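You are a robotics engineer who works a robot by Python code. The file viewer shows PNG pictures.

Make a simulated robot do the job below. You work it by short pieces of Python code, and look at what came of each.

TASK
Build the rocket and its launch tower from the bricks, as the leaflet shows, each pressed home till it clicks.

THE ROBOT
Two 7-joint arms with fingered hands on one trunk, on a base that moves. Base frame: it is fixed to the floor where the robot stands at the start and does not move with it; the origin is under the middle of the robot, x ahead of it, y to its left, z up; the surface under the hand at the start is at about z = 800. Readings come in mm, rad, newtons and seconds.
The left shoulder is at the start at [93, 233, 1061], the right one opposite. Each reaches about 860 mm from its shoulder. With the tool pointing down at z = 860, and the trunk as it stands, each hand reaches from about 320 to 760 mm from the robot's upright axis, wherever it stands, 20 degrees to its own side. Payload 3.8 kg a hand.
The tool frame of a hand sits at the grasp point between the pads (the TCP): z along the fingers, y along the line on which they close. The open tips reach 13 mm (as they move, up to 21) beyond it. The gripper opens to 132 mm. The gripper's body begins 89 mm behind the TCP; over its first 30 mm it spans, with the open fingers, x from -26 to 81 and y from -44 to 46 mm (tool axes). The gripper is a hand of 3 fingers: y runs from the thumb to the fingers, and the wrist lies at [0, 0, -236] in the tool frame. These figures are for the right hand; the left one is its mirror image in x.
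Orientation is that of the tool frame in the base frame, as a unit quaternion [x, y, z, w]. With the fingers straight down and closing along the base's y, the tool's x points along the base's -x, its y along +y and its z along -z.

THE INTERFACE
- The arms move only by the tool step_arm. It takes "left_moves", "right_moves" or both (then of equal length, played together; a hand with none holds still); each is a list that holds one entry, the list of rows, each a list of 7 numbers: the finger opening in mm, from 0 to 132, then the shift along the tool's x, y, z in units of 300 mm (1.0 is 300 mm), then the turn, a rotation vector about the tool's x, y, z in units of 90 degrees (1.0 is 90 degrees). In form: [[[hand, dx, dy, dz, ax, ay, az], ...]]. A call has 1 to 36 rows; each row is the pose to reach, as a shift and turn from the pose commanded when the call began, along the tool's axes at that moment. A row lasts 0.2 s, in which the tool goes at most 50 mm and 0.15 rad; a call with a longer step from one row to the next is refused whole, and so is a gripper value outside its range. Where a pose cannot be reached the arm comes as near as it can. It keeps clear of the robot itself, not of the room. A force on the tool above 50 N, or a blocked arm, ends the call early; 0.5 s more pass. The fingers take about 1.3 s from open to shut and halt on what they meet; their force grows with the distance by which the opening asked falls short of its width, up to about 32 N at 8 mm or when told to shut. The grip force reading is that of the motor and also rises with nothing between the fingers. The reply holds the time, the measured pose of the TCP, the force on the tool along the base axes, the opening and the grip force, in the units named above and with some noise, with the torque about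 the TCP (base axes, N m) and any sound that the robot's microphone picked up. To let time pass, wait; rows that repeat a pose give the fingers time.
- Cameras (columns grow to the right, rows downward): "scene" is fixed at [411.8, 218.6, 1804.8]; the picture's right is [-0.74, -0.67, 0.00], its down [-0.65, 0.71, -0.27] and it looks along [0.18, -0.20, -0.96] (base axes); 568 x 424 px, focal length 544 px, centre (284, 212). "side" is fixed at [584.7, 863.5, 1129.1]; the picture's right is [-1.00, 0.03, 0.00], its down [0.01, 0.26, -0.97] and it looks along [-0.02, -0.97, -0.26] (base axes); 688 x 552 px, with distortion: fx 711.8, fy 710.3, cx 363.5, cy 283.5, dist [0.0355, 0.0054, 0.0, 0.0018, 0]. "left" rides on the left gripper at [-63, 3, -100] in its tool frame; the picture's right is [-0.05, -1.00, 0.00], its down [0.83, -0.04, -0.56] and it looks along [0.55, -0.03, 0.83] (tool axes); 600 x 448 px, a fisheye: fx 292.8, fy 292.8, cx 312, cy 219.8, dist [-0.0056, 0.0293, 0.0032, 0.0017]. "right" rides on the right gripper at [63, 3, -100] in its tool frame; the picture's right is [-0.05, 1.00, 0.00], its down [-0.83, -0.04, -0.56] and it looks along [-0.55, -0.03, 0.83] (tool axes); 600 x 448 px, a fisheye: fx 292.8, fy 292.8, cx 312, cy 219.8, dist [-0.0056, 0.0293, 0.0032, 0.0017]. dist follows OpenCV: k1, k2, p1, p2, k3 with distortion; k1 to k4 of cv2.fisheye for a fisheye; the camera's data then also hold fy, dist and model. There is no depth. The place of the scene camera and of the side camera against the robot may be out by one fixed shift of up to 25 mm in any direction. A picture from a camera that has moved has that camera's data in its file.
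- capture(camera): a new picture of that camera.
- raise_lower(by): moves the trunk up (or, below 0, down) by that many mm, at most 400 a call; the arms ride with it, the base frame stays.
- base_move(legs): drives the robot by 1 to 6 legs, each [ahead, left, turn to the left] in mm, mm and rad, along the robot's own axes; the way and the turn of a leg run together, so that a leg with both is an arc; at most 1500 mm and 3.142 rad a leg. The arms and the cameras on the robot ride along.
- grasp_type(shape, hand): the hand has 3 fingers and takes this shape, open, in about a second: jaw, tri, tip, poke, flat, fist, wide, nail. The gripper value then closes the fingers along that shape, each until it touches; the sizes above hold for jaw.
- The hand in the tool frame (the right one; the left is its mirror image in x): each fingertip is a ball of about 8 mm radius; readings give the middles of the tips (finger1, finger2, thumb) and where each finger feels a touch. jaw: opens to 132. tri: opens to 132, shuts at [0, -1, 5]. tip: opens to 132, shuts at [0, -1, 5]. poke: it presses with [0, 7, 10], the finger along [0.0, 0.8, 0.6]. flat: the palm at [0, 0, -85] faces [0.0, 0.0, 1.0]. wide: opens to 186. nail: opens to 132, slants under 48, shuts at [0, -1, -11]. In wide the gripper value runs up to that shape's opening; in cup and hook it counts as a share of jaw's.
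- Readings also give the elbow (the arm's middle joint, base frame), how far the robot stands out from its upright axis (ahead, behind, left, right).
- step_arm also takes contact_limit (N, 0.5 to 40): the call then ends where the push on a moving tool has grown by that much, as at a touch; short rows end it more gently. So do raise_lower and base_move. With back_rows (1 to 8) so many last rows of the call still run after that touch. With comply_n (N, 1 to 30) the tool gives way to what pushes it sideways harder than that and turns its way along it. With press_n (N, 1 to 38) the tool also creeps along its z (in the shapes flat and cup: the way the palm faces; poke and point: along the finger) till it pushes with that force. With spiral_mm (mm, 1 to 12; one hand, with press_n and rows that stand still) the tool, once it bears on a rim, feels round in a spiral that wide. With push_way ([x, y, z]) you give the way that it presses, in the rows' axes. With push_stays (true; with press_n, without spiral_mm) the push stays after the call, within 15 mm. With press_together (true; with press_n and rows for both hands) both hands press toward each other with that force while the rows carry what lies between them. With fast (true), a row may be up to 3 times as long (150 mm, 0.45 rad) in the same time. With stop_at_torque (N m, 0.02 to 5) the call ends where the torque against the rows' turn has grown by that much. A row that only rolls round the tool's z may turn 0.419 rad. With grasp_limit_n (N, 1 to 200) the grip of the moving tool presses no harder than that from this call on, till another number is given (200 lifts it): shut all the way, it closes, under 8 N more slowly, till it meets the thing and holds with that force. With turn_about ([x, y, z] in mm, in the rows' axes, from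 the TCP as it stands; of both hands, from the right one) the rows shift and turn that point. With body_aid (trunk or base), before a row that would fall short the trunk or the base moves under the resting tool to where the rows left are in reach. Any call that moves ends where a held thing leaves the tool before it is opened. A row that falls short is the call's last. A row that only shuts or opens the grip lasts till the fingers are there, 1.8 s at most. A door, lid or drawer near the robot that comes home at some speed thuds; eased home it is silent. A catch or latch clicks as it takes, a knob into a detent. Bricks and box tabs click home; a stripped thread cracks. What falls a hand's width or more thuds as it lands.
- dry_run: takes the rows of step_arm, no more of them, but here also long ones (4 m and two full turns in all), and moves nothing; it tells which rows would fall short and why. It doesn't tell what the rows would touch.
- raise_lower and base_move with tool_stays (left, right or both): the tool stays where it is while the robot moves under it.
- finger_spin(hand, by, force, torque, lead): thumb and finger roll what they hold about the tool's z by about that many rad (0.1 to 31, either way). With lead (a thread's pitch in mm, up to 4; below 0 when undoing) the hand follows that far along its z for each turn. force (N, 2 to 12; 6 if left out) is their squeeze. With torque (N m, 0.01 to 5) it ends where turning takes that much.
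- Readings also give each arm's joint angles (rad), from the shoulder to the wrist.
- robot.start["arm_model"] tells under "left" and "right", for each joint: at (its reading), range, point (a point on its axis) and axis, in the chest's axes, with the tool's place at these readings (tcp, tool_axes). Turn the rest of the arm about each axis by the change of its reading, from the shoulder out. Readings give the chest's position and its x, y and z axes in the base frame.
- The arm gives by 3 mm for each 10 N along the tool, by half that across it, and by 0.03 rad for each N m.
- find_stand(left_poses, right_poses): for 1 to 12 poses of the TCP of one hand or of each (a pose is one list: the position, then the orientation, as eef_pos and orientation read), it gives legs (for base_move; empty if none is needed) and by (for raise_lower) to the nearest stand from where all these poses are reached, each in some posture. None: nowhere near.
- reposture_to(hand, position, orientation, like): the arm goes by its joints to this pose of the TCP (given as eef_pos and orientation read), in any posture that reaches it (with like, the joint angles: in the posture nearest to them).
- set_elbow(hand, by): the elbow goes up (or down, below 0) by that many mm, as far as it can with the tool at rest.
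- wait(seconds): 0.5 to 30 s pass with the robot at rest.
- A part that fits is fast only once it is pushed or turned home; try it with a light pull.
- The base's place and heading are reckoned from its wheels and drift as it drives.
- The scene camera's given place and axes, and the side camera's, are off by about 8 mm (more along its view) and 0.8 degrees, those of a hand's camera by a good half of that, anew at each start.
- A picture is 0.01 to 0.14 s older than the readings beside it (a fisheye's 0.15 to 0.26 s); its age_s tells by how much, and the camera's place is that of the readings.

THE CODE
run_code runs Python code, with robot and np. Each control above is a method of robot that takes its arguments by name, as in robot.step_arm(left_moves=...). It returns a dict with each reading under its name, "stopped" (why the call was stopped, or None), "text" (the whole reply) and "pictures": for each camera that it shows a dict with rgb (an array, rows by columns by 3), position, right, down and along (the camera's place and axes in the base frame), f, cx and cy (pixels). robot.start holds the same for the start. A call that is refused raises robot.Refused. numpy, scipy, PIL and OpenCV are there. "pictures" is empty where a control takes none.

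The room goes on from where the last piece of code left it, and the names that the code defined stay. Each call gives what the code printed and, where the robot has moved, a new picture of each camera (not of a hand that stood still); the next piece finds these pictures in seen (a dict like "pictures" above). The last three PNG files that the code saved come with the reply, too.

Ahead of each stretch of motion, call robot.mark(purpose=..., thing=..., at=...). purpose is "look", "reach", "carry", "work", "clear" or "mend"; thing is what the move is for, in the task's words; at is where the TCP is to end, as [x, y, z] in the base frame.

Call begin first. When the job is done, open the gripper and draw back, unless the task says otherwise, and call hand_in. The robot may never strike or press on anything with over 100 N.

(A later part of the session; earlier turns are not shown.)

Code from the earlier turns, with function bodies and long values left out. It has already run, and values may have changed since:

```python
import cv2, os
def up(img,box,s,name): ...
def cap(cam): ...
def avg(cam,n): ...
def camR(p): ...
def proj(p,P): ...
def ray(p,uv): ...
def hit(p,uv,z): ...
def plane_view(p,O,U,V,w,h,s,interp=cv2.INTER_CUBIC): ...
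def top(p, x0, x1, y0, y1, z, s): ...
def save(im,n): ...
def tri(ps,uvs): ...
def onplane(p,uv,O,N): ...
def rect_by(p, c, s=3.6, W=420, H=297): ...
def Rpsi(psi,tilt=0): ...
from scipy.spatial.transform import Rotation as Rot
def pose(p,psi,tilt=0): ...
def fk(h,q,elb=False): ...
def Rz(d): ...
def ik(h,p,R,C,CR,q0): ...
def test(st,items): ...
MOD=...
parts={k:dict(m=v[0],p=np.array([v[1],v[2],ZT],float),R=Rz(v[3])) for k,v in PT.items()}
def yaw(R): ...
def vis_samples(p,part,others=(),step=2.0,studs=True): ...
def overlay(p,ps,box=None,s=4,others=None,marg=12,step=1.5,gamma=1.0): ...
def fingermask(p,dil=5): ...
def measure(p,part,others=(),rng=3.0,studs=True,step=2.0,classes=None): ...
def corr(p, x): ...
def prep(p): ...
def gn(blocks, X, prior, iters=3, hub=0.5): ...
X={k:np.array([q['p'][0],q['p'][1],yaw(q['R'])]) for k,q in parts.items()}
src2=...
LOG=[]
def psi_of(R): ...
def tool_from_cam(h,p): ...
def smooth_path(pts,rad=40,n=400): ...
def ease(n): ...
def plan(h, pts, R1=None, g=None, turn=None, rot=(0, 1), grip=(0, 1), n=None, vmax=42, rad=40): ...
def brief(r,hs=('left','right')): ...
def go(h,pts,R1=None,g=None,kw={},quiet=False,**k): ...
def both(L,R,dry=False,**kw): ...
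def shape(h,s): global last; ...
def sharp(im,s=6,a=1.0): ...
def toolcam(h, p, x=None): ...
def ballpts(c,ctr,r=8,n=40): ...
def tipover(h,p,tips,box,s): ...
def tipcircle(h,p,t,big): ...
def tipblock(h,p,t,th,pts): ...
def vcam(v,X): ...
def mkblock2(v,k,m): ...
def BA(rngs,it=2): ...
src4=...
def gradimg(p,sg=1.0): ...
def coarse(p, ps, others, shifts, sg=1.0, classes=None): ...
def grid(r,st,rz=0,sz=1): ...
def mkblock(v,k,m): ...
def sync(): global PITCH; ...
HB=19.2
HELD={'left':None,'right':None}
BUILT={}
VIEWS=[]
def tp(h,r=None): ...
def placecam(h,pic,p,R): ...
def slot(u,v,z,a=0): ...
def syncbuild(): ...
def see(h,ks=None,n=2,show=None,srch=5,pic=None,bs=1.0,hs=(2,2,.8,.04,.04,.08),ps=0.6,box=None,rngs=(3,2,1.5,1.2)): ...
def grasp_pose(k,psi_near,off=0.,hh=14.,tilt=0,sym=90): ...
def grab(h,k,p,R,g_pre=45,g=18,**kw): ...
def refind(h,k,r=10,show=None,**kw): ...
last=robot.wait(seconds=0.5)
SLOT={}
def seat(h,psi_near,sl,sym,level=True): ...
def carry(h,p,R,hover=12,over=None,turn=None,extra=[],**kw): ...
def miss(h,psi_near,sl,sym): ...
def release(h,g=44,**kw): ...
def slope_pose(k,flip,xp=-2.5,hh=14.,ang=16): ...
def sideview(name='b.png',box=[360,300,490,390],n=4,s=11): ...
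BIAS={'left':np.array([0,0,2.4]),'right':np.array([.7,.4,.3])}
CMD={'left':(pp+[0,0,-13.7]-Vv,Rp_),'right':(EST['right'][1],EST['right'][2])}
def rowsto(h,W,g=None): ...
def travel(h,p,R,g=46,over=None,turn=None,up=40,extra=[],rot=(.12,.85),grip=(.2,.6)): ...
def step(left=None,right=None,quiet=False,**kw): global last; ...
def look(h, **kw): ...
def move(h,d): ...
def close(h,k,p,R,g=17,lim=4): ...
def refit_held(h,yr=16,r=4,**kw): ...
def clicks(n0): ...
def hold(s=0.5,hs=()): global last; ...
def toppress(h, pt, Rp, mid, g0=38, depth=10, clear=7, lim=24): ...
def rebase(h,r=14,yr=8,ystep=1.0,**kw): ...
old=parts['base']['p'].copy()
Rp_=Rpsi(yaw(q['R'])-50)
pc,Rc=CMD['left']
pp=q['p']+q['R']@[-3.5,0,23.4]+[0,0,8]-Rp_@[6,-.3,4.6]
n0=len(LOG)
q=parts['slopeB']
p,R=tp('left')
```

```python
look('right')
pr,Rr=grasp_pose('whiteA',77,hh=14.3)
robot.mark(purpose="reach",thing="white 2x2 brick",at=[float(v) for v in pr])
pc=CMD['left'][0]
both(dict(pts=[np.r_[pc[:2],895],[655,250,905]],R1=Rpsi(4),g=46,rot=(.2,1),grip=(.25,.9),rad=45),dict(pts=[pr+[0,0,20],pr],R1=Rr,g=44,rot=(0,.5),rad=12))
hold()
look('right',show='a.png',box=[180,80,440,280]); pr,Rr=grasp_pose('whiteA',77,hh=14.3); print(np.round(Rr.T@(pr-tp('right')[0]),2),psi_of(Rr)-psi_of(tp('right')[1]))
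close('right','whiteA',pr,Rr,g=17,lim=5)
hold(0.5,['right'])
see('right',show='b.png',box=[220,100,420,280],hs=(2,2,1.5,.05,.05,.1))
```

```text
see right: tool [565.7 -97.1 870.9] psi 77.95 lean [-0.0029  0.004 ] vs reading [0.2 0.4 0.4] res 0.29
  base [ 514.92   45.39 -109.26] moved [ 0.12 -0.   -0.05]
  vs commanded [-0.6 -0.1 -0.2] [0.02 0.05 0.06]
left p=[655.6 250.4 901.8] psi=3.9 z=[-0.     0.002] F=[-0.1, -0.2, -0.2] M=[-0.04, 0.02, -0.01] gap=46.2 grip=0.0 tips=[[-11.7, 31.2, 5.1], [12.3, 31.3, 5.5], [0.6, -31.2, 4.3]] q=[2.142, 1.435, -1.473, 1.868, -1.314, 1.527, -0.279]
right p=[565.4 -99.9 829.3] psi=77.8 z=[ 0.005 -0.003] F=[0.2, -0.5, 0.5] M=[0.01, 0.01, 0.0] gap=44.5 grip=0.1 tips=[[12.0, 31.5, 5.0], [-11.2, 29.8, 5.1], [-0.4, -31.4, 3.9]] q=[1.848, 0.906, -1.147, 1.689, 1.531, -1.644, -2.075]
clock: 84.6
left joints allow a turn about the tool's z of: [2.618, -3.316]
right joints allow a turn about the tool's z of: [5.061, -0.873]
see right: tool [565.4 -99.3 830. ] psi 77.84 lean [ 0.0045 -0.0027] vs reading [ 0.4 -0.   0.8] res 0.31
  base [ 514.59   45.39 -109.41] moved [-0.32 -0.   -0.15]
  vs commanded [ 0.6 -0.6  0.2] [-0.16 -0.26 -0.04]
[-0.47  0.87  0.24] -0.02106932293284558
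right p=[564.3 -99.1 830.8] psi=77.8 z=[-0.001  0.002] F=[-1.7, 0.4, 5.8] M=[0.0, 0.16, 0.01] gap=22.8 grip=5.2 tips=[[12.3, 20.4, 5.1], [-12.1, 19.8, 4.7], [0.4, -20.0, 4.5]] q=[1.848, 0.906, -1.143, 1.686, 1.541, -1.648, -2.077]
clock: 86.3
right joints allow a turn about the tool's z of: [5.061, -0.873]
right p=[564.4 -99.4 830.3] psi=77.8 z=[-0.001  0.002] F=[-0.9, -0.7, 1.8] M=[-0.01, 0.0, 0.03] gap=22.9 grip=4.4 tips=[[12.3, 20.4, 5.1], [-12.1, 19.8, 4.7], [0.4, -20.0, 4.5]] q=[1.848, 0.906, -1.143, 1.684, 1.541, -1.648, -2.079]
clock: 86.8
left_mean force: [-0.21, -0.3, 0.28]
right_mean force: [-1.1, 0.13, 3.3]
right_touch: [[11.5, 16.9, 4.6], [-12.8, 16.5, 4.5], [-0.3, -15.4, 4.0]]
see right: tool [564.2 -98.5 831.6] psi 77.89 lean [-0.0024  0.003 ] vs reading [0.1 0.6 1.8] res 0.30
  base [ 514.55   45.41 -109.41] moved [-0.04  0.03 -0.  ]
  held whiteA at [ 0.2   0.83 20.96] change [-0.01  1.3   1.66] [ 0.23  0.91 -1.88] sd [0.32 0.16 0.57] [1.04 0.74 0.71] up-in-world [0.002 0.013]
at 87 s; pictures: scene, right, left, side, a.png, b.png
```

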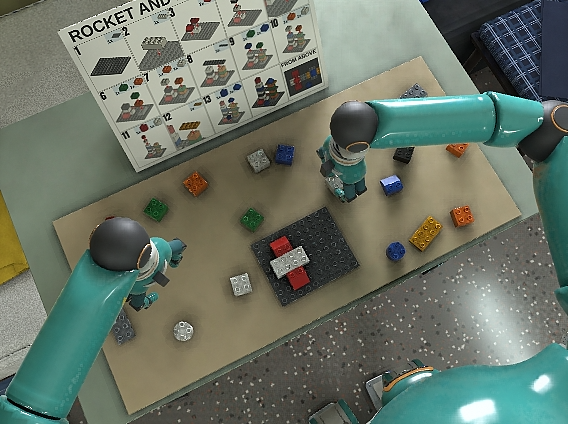

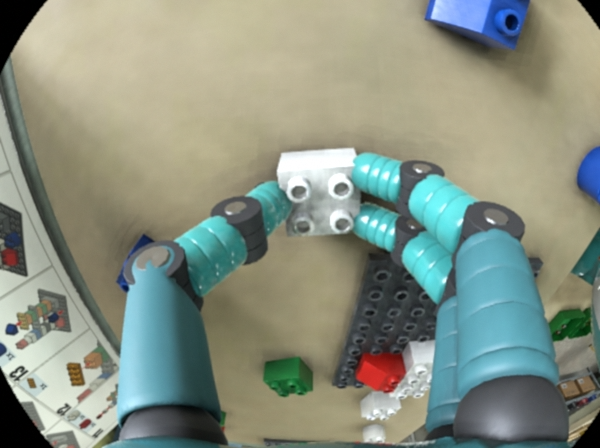

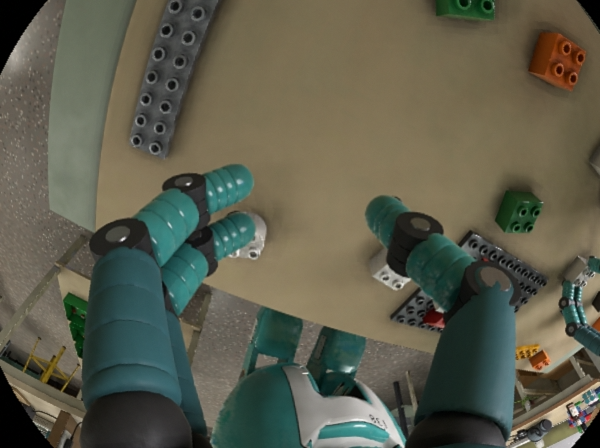

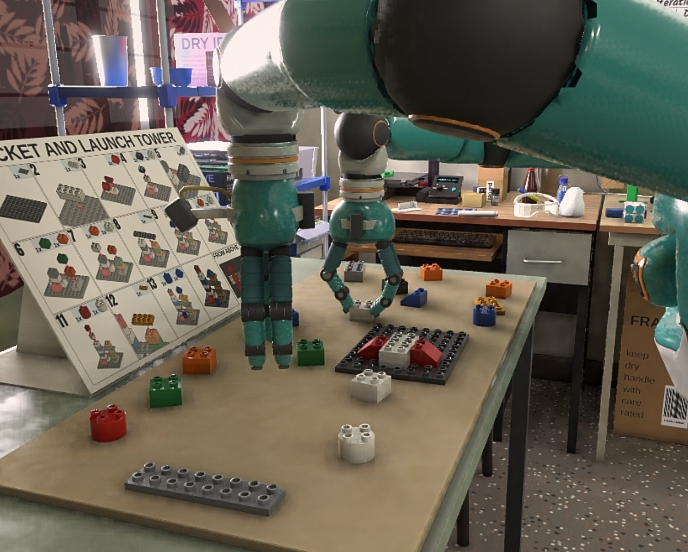

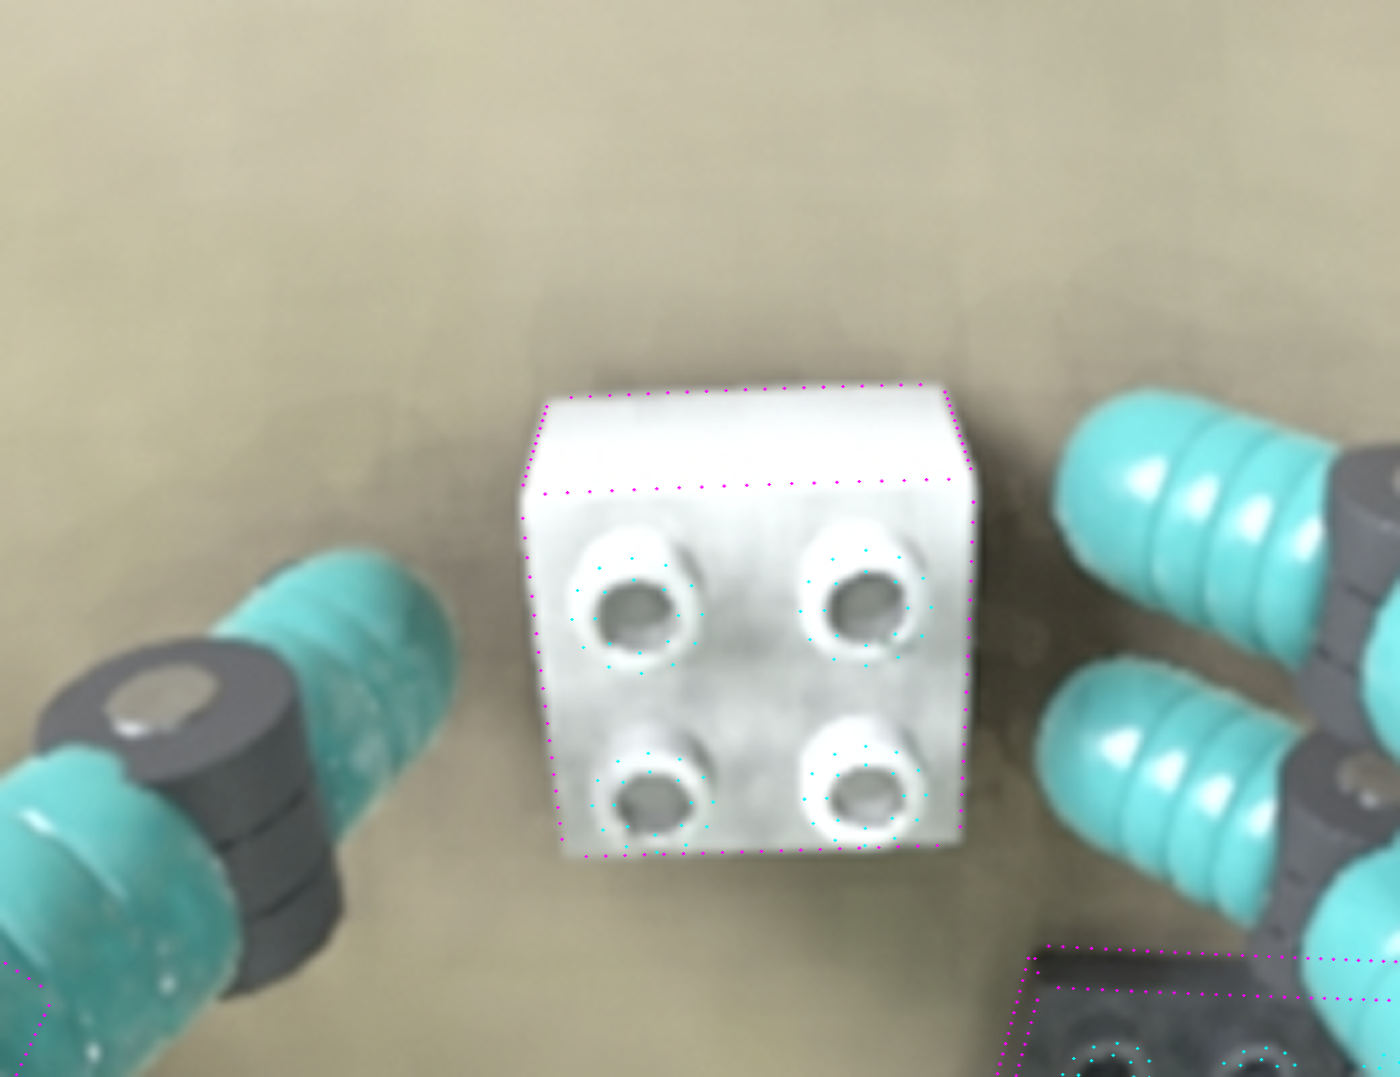

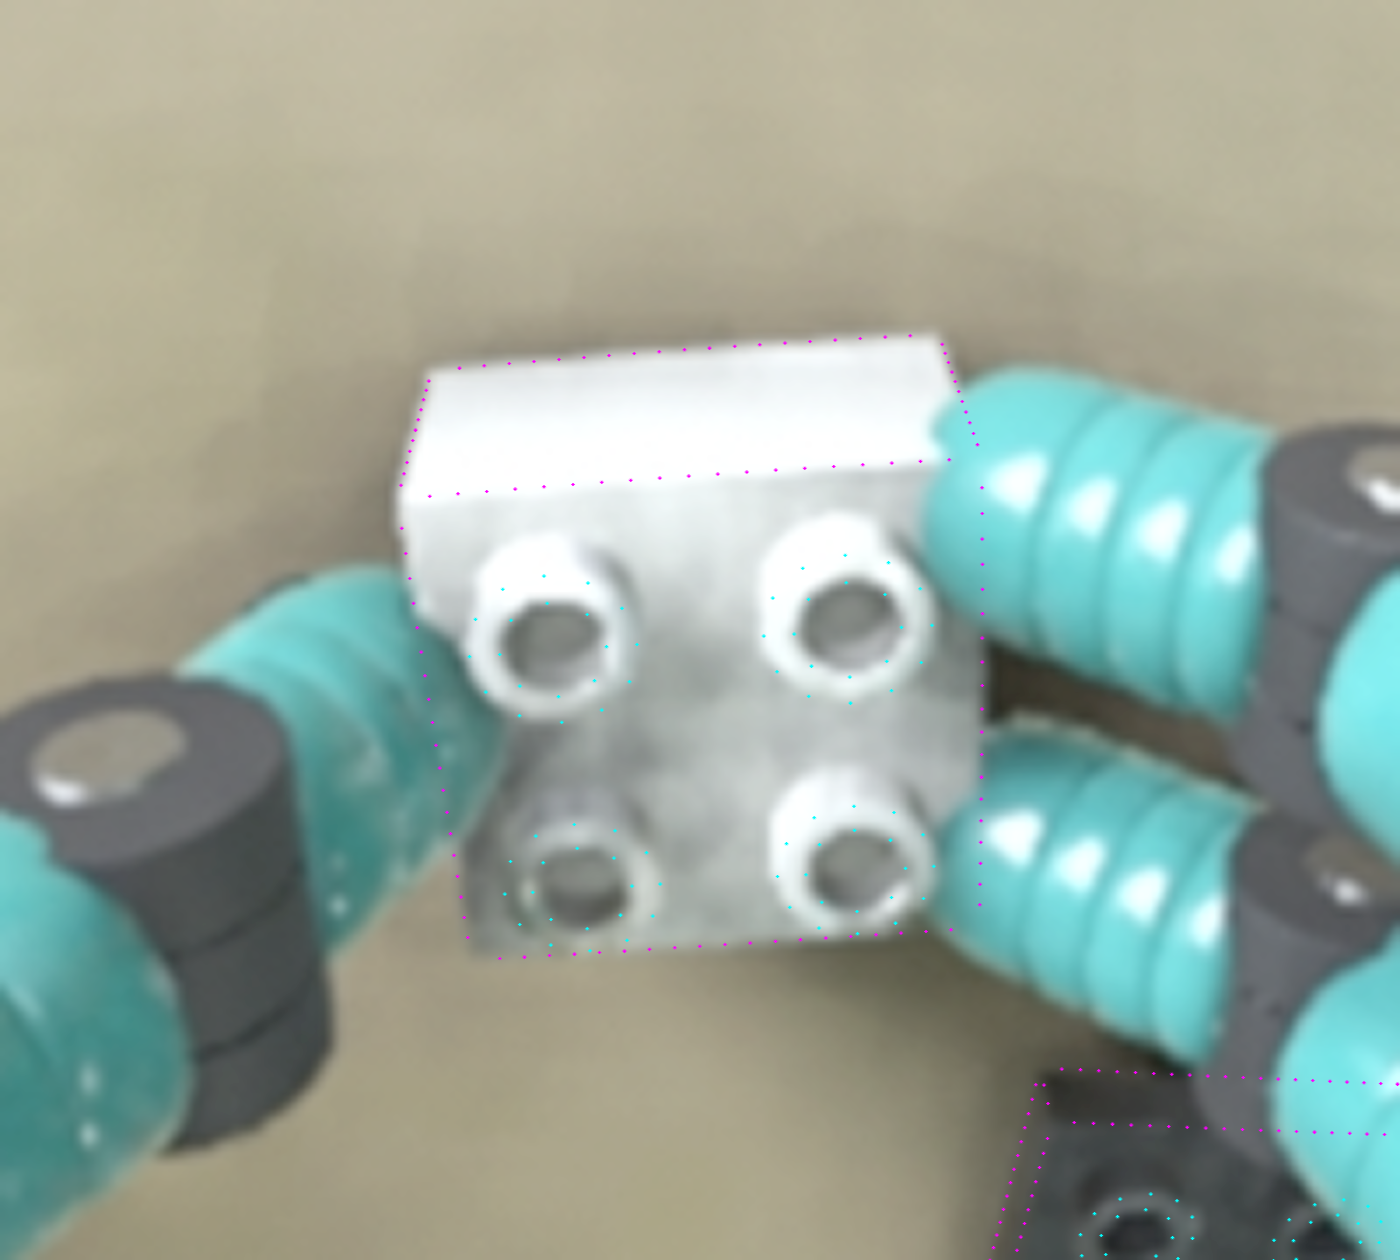

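```python
sl=slot(3,4,HB)
p,R=seat('right',70,sl,90); print(p,psi_of(R))
robot.mark(purpose="carry",thing="white 2x2 brick",at=[float(v) for v in p])
carry('right',p,R,over=890,hover=11)
hold()
look('right',show='a.png',box=[150,20,470,330],hs=(1.5,1.5,1,.04,.04,.06)); miss('right',70,sl,90)
```

```text
[525.98664374  75.33531385 857.05743993] 68.71162192486423
right p=[525.4  75.  867.8] psi=68.9 z=[-0.002  0.006] F=[-0.7, 0.0, -0.3] M=[0.01, 0.0, -0.06] gap=22.4 grip=5.1 tips=[[11.6, 19.5, 4.5], [-11.9, 19.7, 4.5], [-0.6, -19.1, 3.7]] q=[2.026, 0.559, -1.155, 1.728, 1.599, -1.709, -1.492]
clock: 88.8
right_touch: [[10.9, 16.3, 5.3], [-11.9, 15.8, 5.0], [-0.4, -16.4, 3.8]]
right joints allow a turn about the tool's z of: [4.538, -1.396]
see right: tool [525.7  75.7 868.1] psi 68.90 lean [-0.0015  0.0072] vs reading [ 0.6  0.8 -0.2] res 0.27
  base [ 514.26   45.58 -109.24] moved [-0.29  0.17  0.17]
  held whiteA at [ 0.03  0.48 20.71] change [-0.3  -0.13 -0.25] [0.81 0.5  0.58] sd [0.29 0.15 0.51] [1.1  0.66 0.79] up-in-world [-0.007  0.022]
  vs commanded [-0.3  0.4  0. ] [0.41 0.09 0.18]
whiteA: off its seat by u -0.50 v 0.28 z 11.29 yaw -0.56 tilt [-1.1 -0.8]
at 89 s; pictures: scene, right, side, a.png
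```

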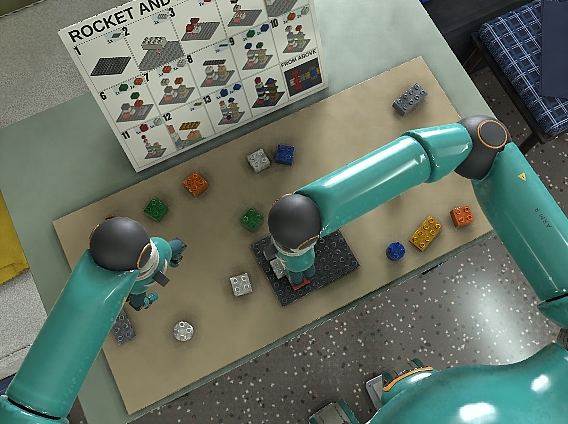

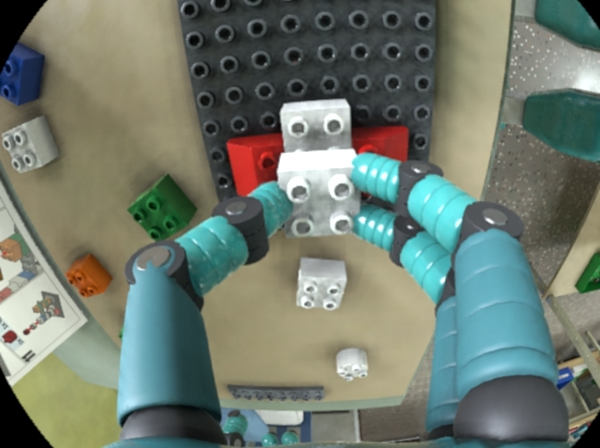

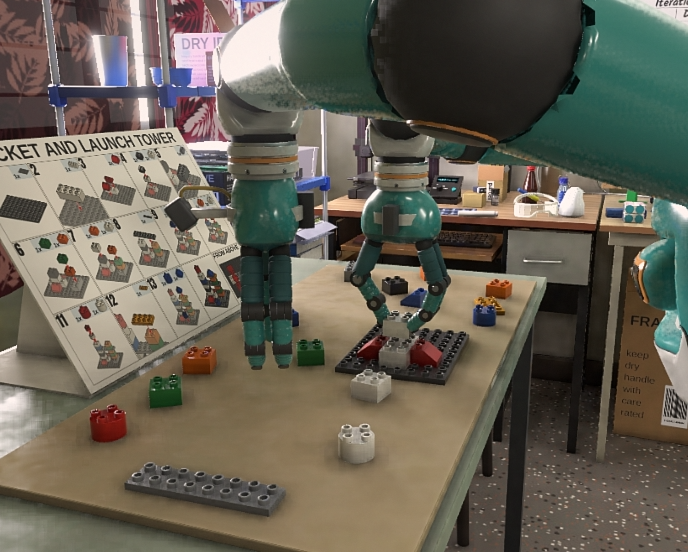

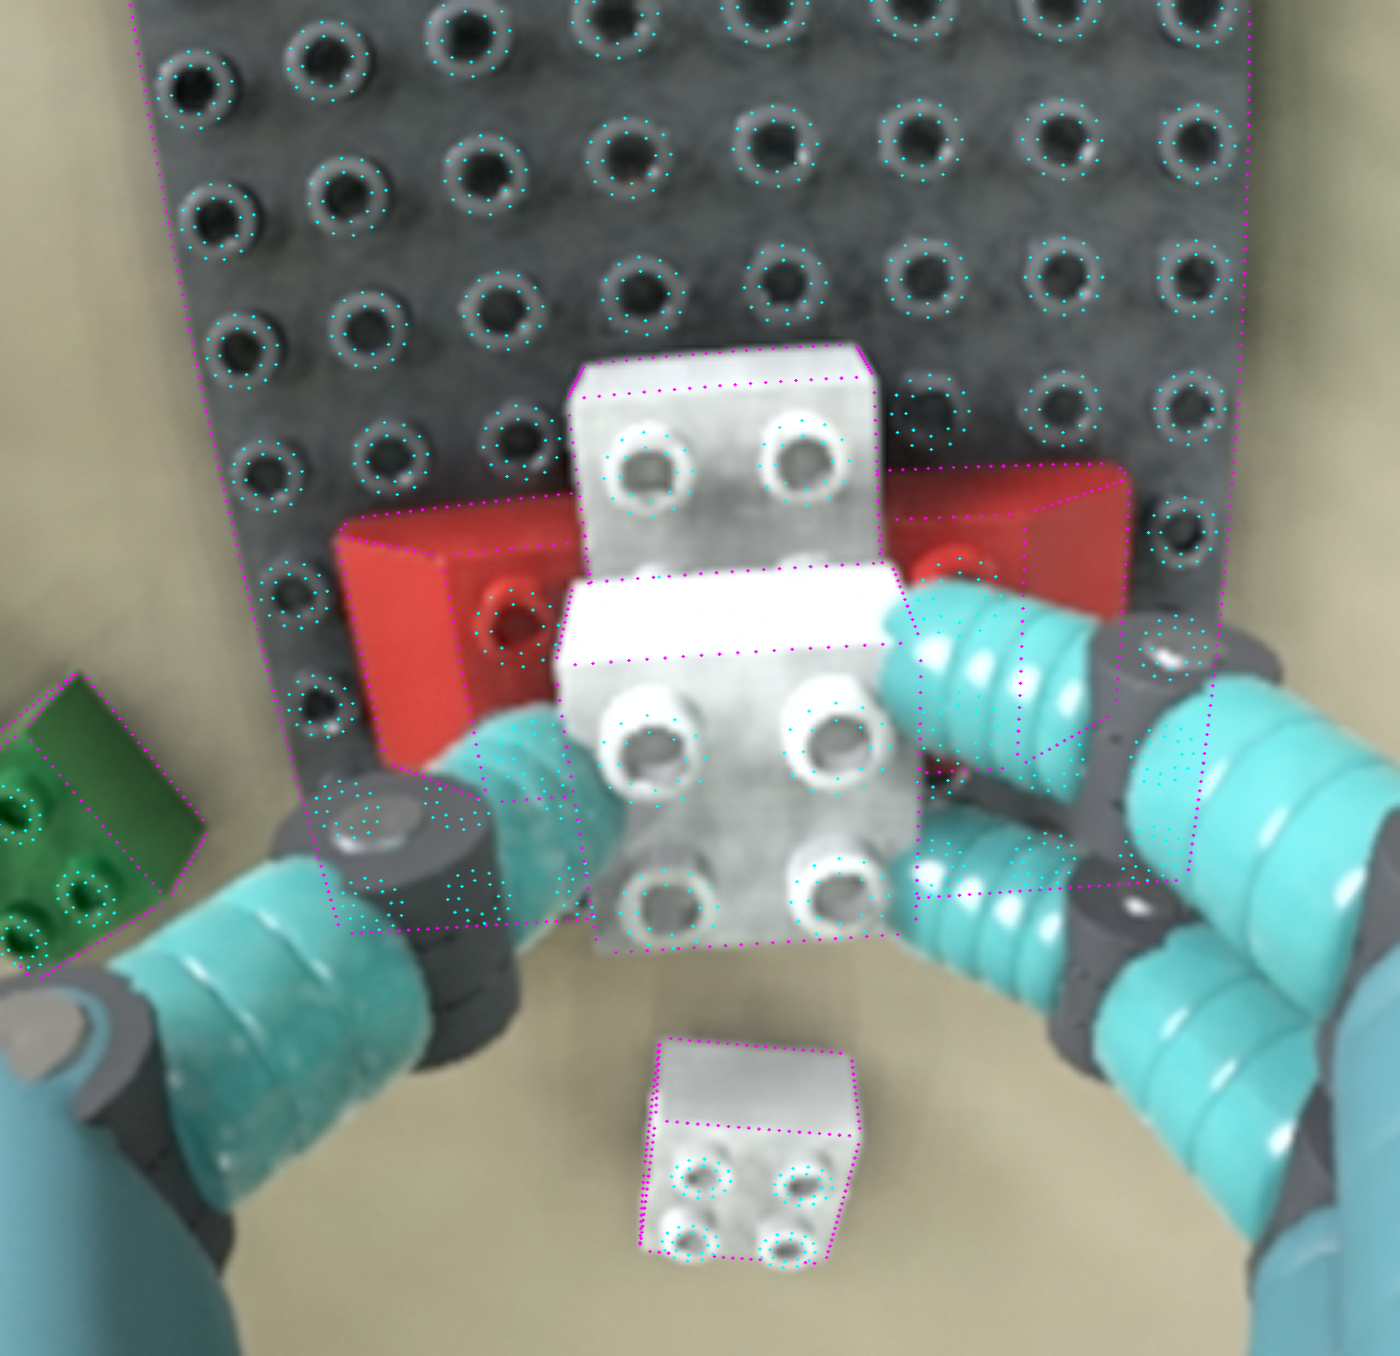

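```python
def seatdown(h,p,R,depth=4,lim=16,**kw):
    zs=[z for z in (7.5,5,3,1,-1,-2.5,-4,-5.5,-7) if z>-depth]+[-depth]
    return step(**{h:rowsto(h,[(p+[0,0,z],R) for z in zs])},contact_limit=lim,**kw)
n0=len(LOG); p,R=miss('right',70,sl,90)
robot.mark(purpose="work",thing="white 2x2 brick",at=[float(v) for v in p])
seatdown('right',p,R,4)
hold(0.5,['right']); print(clicks(n0))
see('right',show='a.png',box=[150,20,470,330],hs=(1.5,1.5,1.5,.04,.04,.06),bs=2); miss('right',70,sl,90)
```

```text
whiteA: off its seat by u -0.50 v 0.28 z 11.29 yaw -0.56 tilt [-1.1 -0.8]
right p=[525.1  75.2 855.7] psi=69.3 z=[ 0.002 -0.003] F=[0.4, -0.9, 7.7] M=[-0.05, 0.01, -0.02] gap=23.0 grip=5.4 tips=[[11.6, 19.5, 4.5], [-11.9, 19.7, 4.5], [-0.6, -19.1, 3.7]] q=[2.016, 0.553, -1.189, 1.726, 1.578, -1.684, -1.503]
clock: 91.1
right_touch: [[10.9, 16.4, 4.8], [-12.0, 16.0, 5.2], [-0.1, -16.2, 4.5]]
right joints allow a turn about the tool's z of: [4.363, -1.396]
right p=[525.1  75.3 855.4] psi=69.5 z=[ 0.003 -0.005] F=[-0.4, -1.5, 5.6] M=[-0.02, -0.03, 0.0] gap=23.0 grip=5.3 tips=[[11.6, 19.5, 4.5], [-11.9, 19.7, 4.5], [-0.6, -19.1, 3.7]] q=[2.016, 0.553, -1.189, 1.726, 1.578, -1.684, -1.503]
clock: 91.6
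left_mean force: [-0.03, 0.21, 0.26]
right_mean force: [0.05, -1.68, 6.61]
right_touch: [[11.3, 17.1, 5.2], [-11.6, 15.6, 5.3], [0.1, -16.7, 4.6]]
[]
see right: tool [526.3  75.4 855.9] psi 69.37 lean [ 0.0016 -0.0048] vs reading [1.  0.4 0.2] res 0.27
  base [ 514.13   45.54 -109.25] moved [-0.12 -0.04 -0.01]
  held whiteA at [-0.56 -0.1  19.42] change [-0.54 -0.59 -1.29] [-0.03 -0.1   1.4 ] sd [0.37 0.18 0.73] [1.19 0.64 0.73] up-in-world [-0.009  0.032]
whiteA: off its seat by u -0.78 v 1.84 z 0.40 yaw -1.47 tilt [-1.6 -1.1]
at 92 s; pictures: scene, right, side, a.png
```

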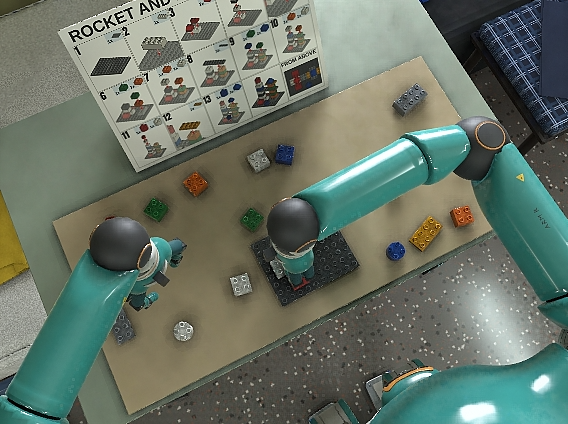

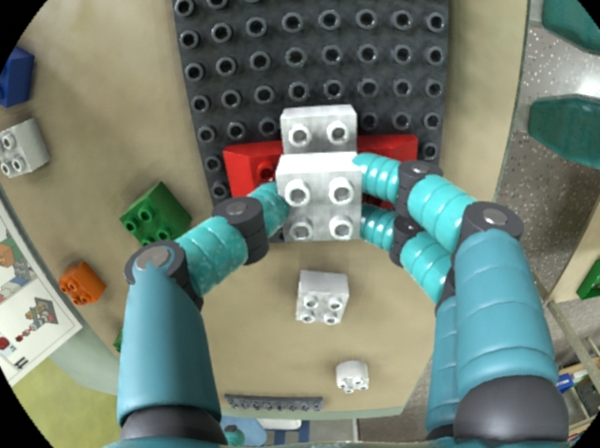

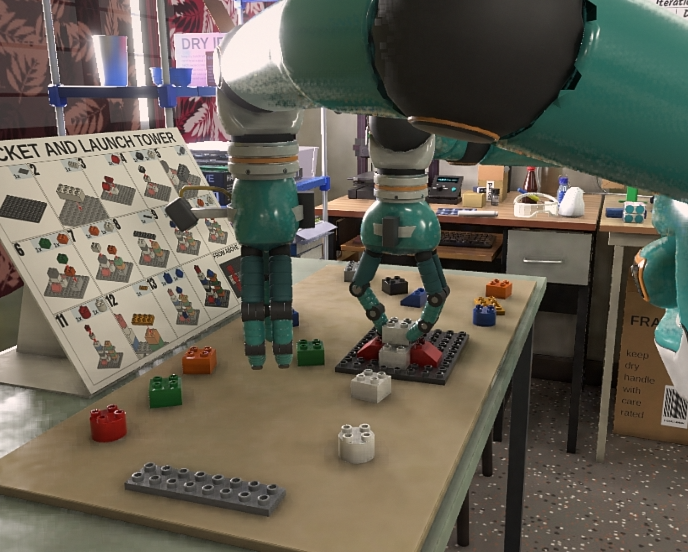

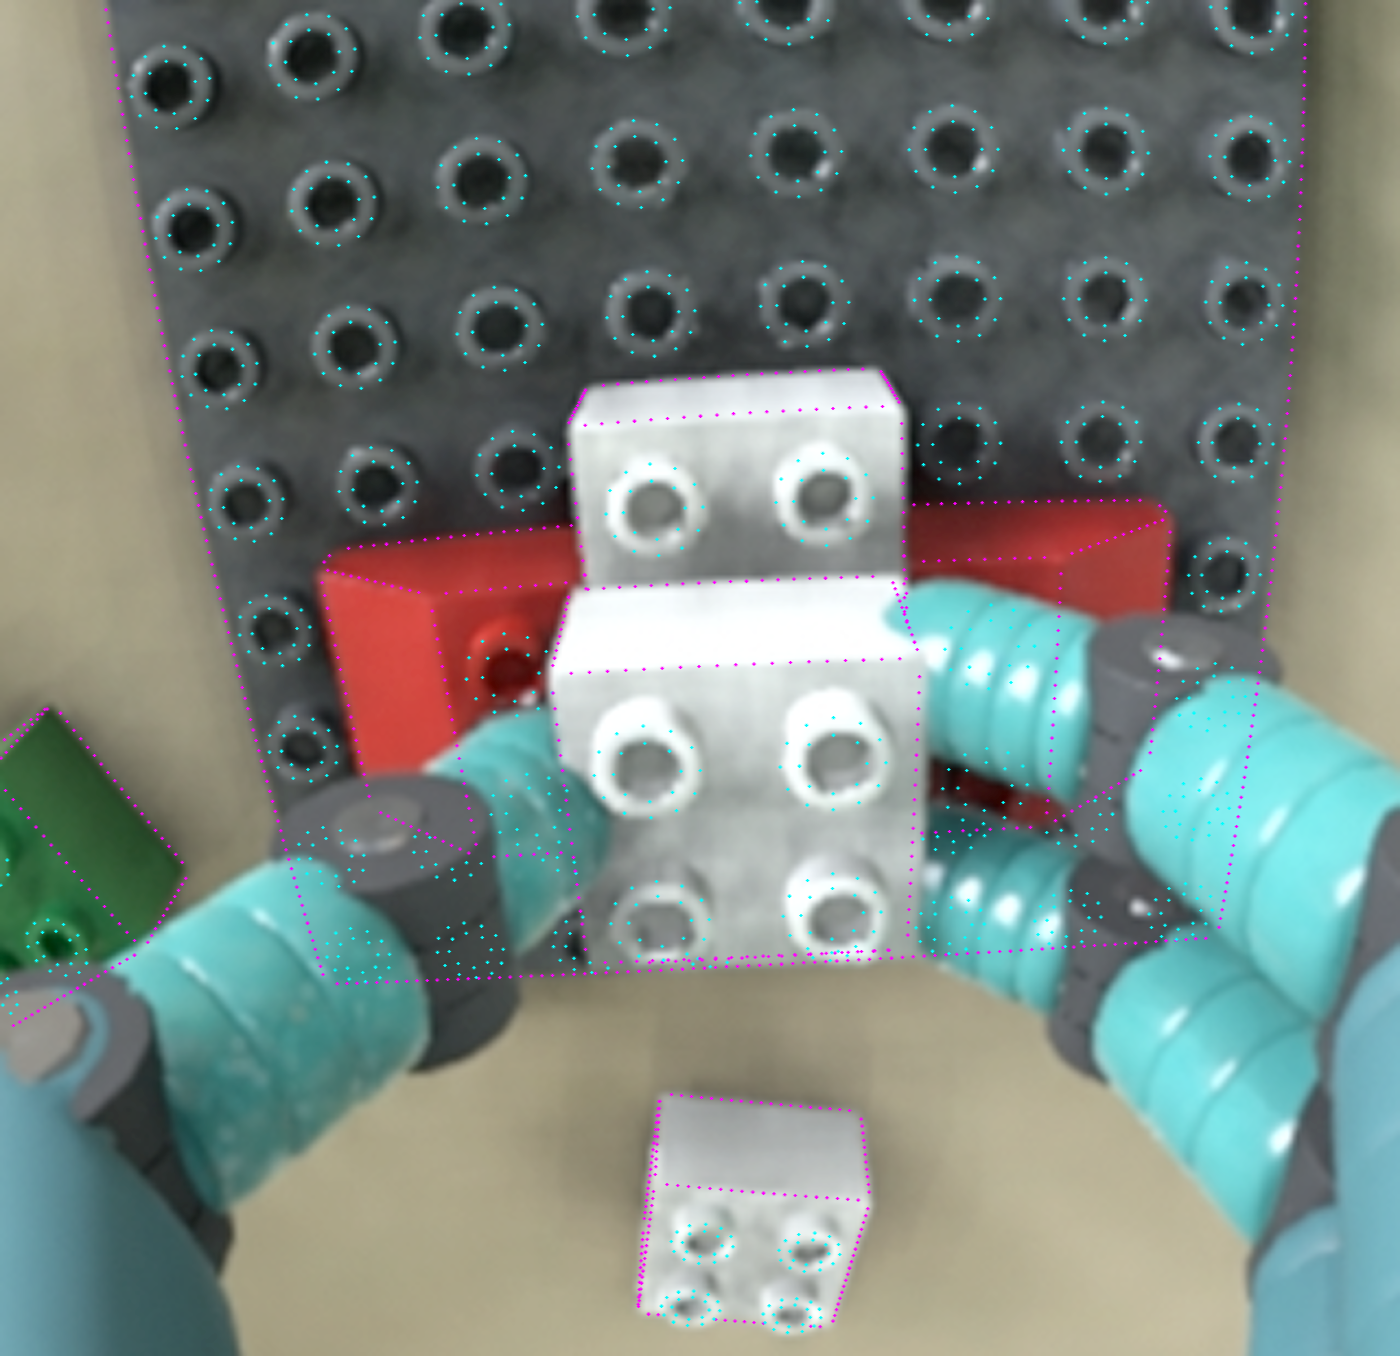

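```python
n0=len(LOG); bR=parts['base']['R']; Vv=bR@[0,1,0]; Uu=bR@[1,0,0]
pc,Rc=CMD['right']; d=-1.8*Vv+.6*Uu
step(right=rowsto('right',[(pc+d*.6,Rz(.5)@Rc),(pc+d+[0,0,-1],Rz(1)@Rc),(pc+d+[0,0,-2.5],Rz(1)@Rc)]),grasp_limit_n=8,contact_limit=16)
hold(0.5,['right']); print(clicks(n0))
see('right',show='a.png',box=[150,20,470,330],hs=(1.5,1.5,1.5,.04,.04,.06),bs=2); miss('right',70,sl,90)
```

```text
right p=[524.4  75.1 854.1] psi=70.1 z=[ 0.007 -0.007] F=[2.0, 0.0, 9.1] M=[-0.04, -0.01, 0.01] gap=23.0 grip=8.0 tips=[[12.3, 17.3, 4.8], [-11.6, 18.8, 3.8], [-0.6, -19.1, 3.7]] q=[2.014, 0.553, -1.19, 1.733, 1.573, -1.684, -1.511]
clock: 92.4
right_touch: [[10.9, 15.6, 5.5], [-12.6, 16.8, 3.6], [0.3, -15.5, 3.0]]
right joints allow a turn about the tool's z of: [4.538, -1.396]
right p=[524.4  75.2 854.1] psi=70.2 z=[ 0.007 -0.007] F=[1.7, -0.8, 8.5] M=[-0.01, -0.02, -0.01] gap=23.0 grip=7.8 tips=[[12.3, 17.3, 4.8], [-11.6, 18.8, 3.8], [-0.6, -19.1, 3.7]] q=[2.016, 0.553, -1.19, 1.731, 1.573, -1.684, -1.513]
clock: 93.0
left_mean force: [0.12, -0.26, -0.28]
right_mean force: [1.38, -0.6, 9.72]
right_touch: [[10.6, 14.9, 4.6], [-12.4, 16.2, 3.7], [-0.2, -15.9, 4.0]]
[]
see right: tool [525.4  75.7 855.2] psi 70.23 lean [ 0.0062 -0.0081] vs reading [1.5 0.7 0.4] res 0.27
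  base [ 513.8    45.62 -109.31] moved [-0.34  0.08 -0.06]
  held whiteA at [-0.3  -0.31 17.31] change [ 0.37 -0.24 -2.1 ] [-0.15 -0.46 -0.16] sd [0.33 0.16 0.59] [1.1  0.62 0.68] up-in-world [-0.015  0.027]
whiteA: off its seat by u -0.53 v 1.46 z 1.75 yaw -0.39 tilt [-1.2 -1.3]
at 93 s; pictures: scene, side, a.png
```

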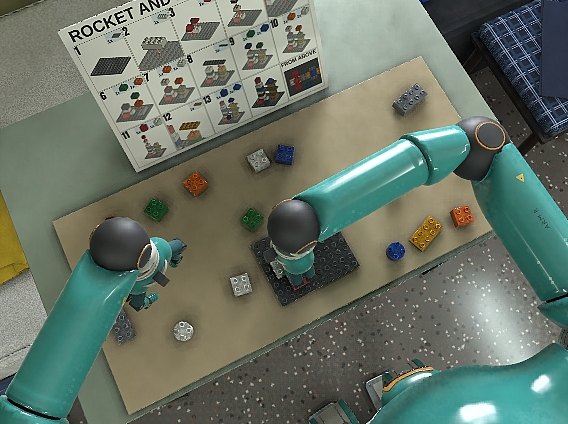

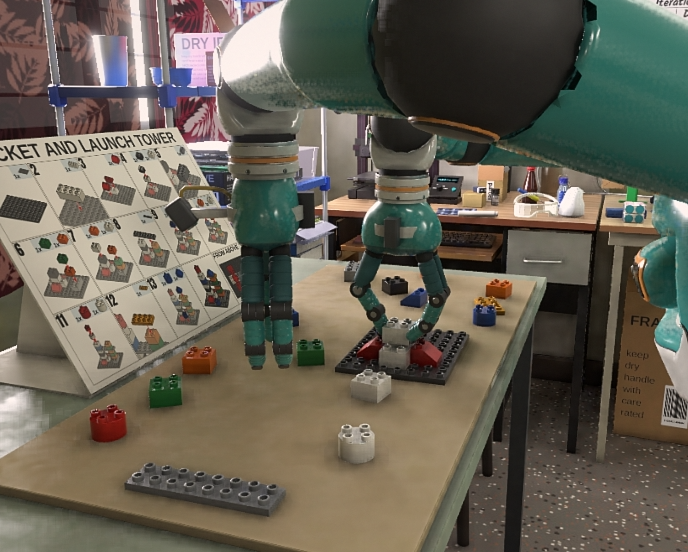

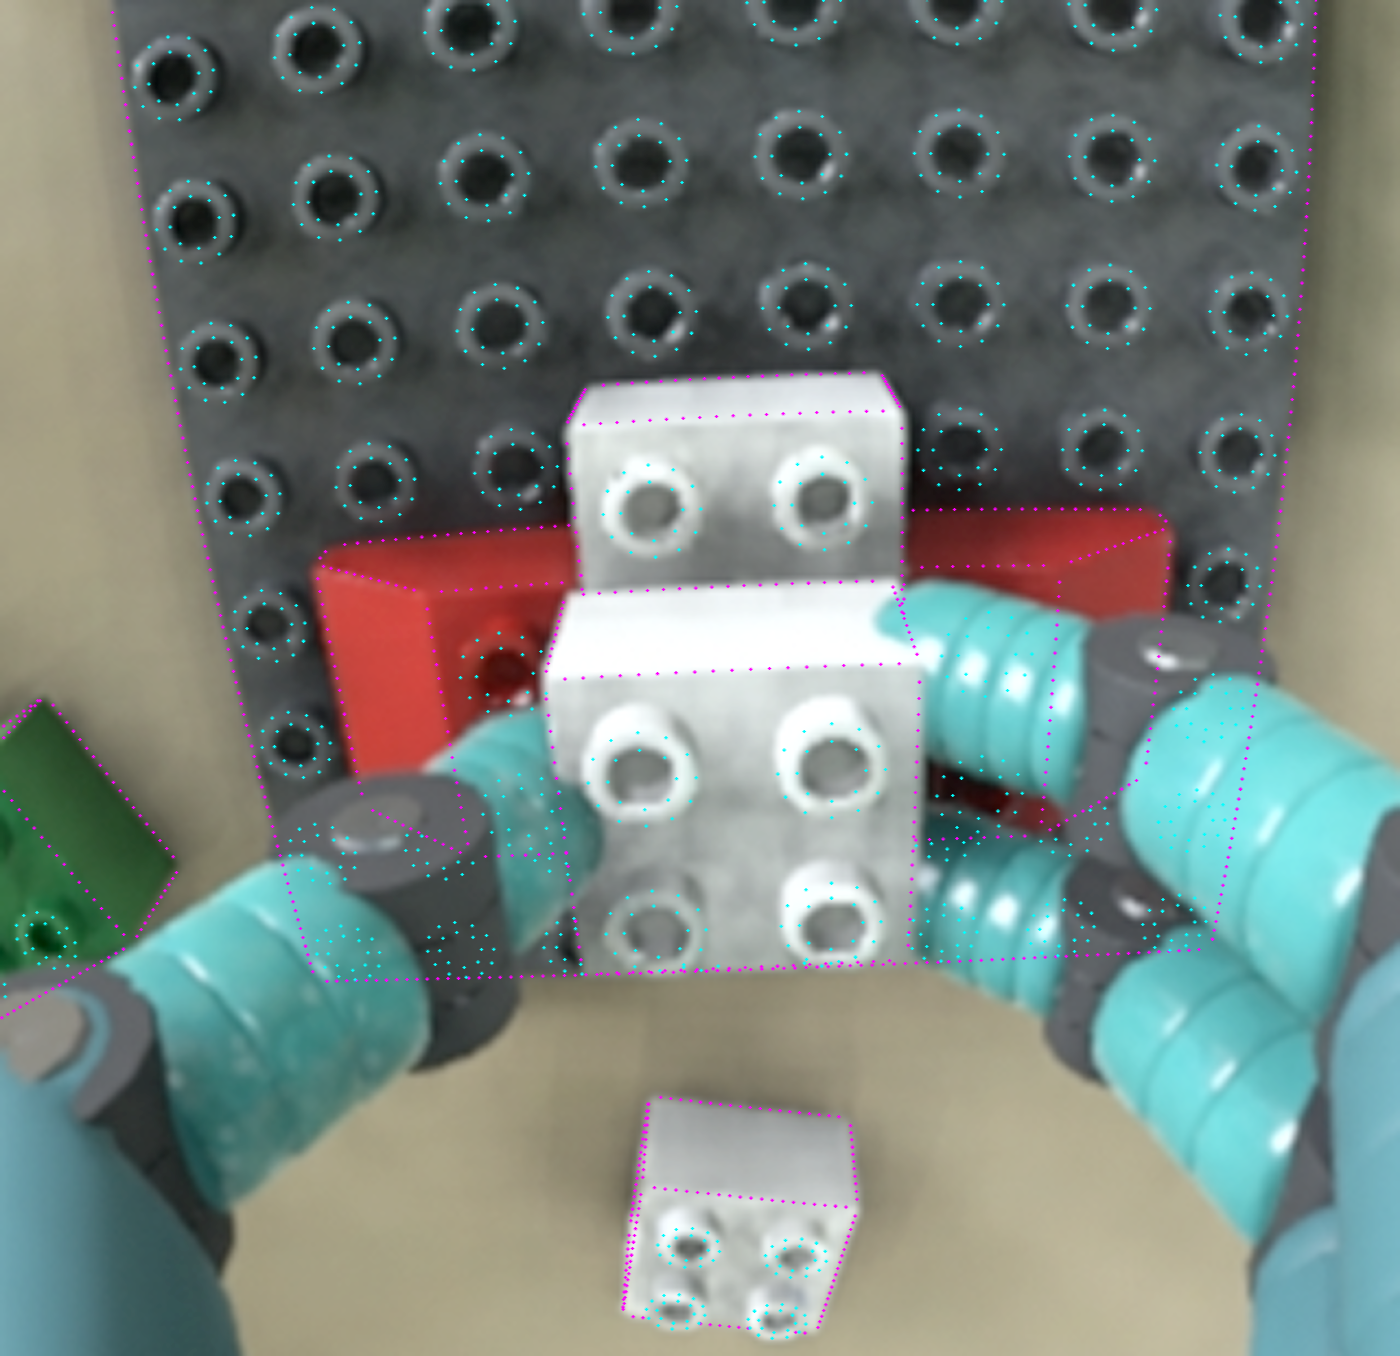

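```python
def sideheld(h,name='b.png',box=[360,300,440,372],s=10,sl=None):
    k=HELD[h][0]; sv=(parts[k]['p'].copy(),parts[k]['R'].copy()); BUILT[k]=SLOT[h]; syncbuild(); sideview(name,box,4,s); BUILT.pop(k); parts[k]['p'],parts[k]['R']=sv
sideheld('right')
```

```text
at 93 s; pictures: b.png
```

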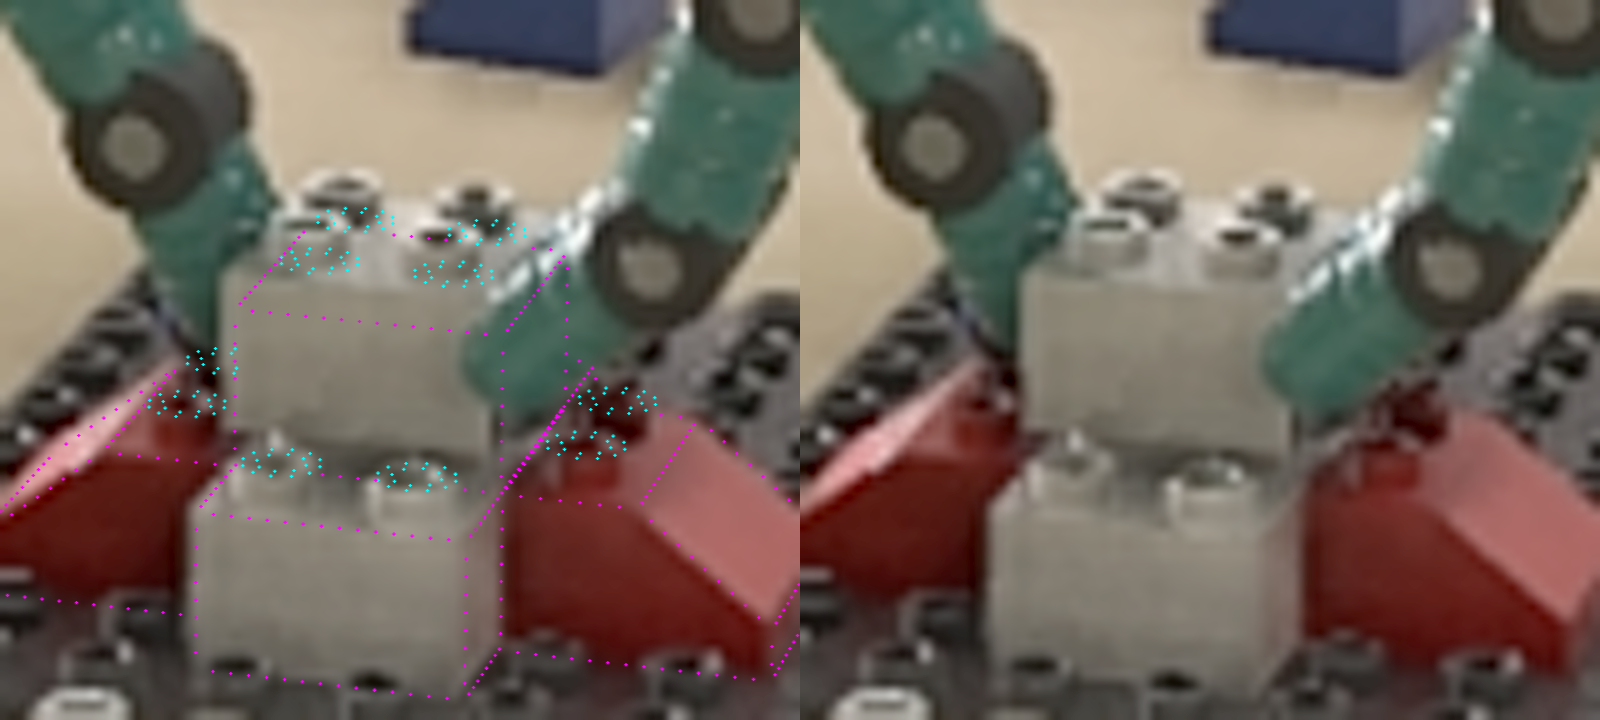

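```python
def sidemask(p):
    hsv=cv2.cvtColor(p['rgb'],cv2.COLOR_RGB2HSV)
    m=((hsv[...,0]>=70)&(hsv[...,0]<=101)&(hsv[...,1]>60)&(hsv[...,2]>25)).astype(np.uint8)
    m=cv2.morphologyEx(m,cv2.MORPH_OPEN,np.ones((3,3),np.uint8)); m=cv2.morphologyEx(m,cv2.MORPH_CLOSE,cv2.getStructuringElement(cv2.MORPH_ELLIPSE,(7,15)))
    return cv2.dilate(m,np.ones((3,3),np.uint8))
def fingermask(p,dil=4):
    if 'mask' in p: return p['mask']
    if p.get('model')=='radial': p['mask']=sidemask(p); return p['mask']
    if p.get('model')!='fisheye': return None
    hsv=cv2.cvtColor(cv2.GaussianBlur(p['rgb'],(0,0),1),cv2.COLOR_RGB2HSV)
    m=((hsv[...,0]>=78)&(hsv[...,0]<=101)&(hsv[...,1]>75)&(hsv[...,2]>45)).astype(np.uint8)
    m=cv2.morphologyEx(m,cv2.MORPH_OPEN,np.ones((5,5),np.uint8))
    m=cv2.morphologyEx(m,cv2.MORPH_CLOSE,cv2.getStructuringElement(cv2.MORPH_ELLIPSE,(25,25)))
    m=cv2.dilate(m,cv2.getStructuringElement(cv2.MORPH_ELLIPSE,(2*dil+1,2*dil+1)))
    p['mask']=m; return m
exec(src2.replace('def fingermask','def _fm').replace("ok&=np.hypot(uv[:,0]-p['cx'],uv[:,1]-p['cy'])<315","ok&=np.hypot(uv[:,0]-p['cx'],uv[:,1]-p['cy'])<(315 if p['model']=='fisheye' else 999)"))
exec(src4.replace("return shifts[sc.argmax()],sc.max()","return (sc,len(KK)) if full else (shifts[sc.argmax()],sc.max())").replace("classes=None):","classes=None,full=False):").replace("if len(PW)<10: return np.zeros(3),0","if len(PW)<10: return (np.zeros(len(shifts)),0) if full else (np.zeros(3),0)"))
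def sidecam(n=4):
    sp=prep(avg('side',n)); cam=corr(sp,X['cam_side']); ps=[parts[k] for k in ['base']+list(BUILT)]; oth=list(parts.values())
    s_,_=coarse(cam,ps,oth,grid(2.5,.5,2.5,.5),classes=[0,1,4]); Y={'S':-s_.copy()}; c0=cam['position'].copy()
    for rng in (1.5,1.2):
        cam['position']=c0+Y['S']; bl=[]
        for q in ps:
            m=measure(cam,q,[o for o in oth if np.linalg.norm(o['p']-q['p'])<200],rng,studs=q['m']!='base')
            if m: bl.append((lambda Y,m=m,q=q:np.sum((proj(dict(cam,position=c0+Y['S']),m['P']@q['R'].T+q['p'])-m['uv'])*m['n'],1),['S'],m['w']))
        gn(bl,Y,{'S':(np.zeros(3),[1.5]*3)},2)
    cam['position']=c0+Y['S']; return cam
def stereo(h,k=None,r=2.5,rz=3.5,sg=(2,2,2,.04,.04,.06),show='a.png',side=None,sbox=None):
    # the held (or just set down) part, from the hand camera of the last see() and the side camera together
    v=VIEWS[-1]; assert v['h']==h; k=k or HELD[h][0]; q=parts[k]; cams=[v['cam'],side or sidecam()]; oth=[o for o in parts.values() if np.linalg.norm((o['p']-q['p'])[:2])<150]
    G=grid(r,.4,rz,.4); tot=0
    for c in cams:
        sc,n=coarse(c,[q],oth,G,full=True); tot=tot+sc*min(n,120)/120
    q['p']=q['p']+G[np.argmax(tot)]; p0=q['p'].copy(); R0=q['R'].copy(); Y={'x':np.zeros(6)}; cz=np.array([0,0,MOD[q['m']].h*.7])
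    def ps(Y):
        R=Rot.from_rotvec(Y['x'][3:]).as_matrix()@R0; return p0+Y['x'][:3]+R0@cz-R@cz,R
    for rng in (2,1.5,1.5,1.2):
        bl=[]; cnt=[]
        for c in cams:
            m=measure(c,q,oth,rng if c is cams[0] else min(rng,1.5),step=1.5); cnt.append(0 if m is None else len(m['w']))
            if m: bl.append((lambda Y,m=m,c=c:np.sum((proj(c,m['P']@ps(Y)[1].T+ps(Y)[0])-m['uv'])*m['n'],1),['x'],m['w']*(.6 if c is cams[0] else 1.)))
        sd=gn(bl,Y,{'x':(np.zeros(6),list(sg))},2); q['p'],q['R']=ps(Y)
    if HELD[h] and HELD[h][0]==k:
        HELD[h]=(k,v['R'].T@(q['p']-v['p']),v['R'].T@q['R']); print('  stereo: in hand',np.round(HELD[h][1],2),end=' ')
    print('points',cnt,'sd',np.round(sd['x'][:3],2),np.round(np.degrees(sd['x'][3:]),1))
    if show:
        al=[parts[j] for j in BUILT]+[q]; ims=[]
        for c,w in zip(cams,(95,38)):
            u,vv=proj(c,q['p']+[0,0,5]); im=overlay(c,al,[int(u-w),int(vv-w),int(u-w)+2*w,int(vv-w)+2*w],780,others=al+[parts['base']],gamma=.75); ims.append(cv2.resize(im,(780,780)))
        save(np.hstack(ims),show)
stereo('right'); miss('right',70,sl,90)
```

```text
stereo: in hand [ 0.59  0.24 15.13] points [123, 167] sd [0.11 0.11 0.16] [0.5 0.6 0.5]
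whiteA: off its seat by u 0.34 v 0.89 z 3.93 yaw -0.34 tilt [-0.3 -0.2]
at 93 s; pictures: a.png
```

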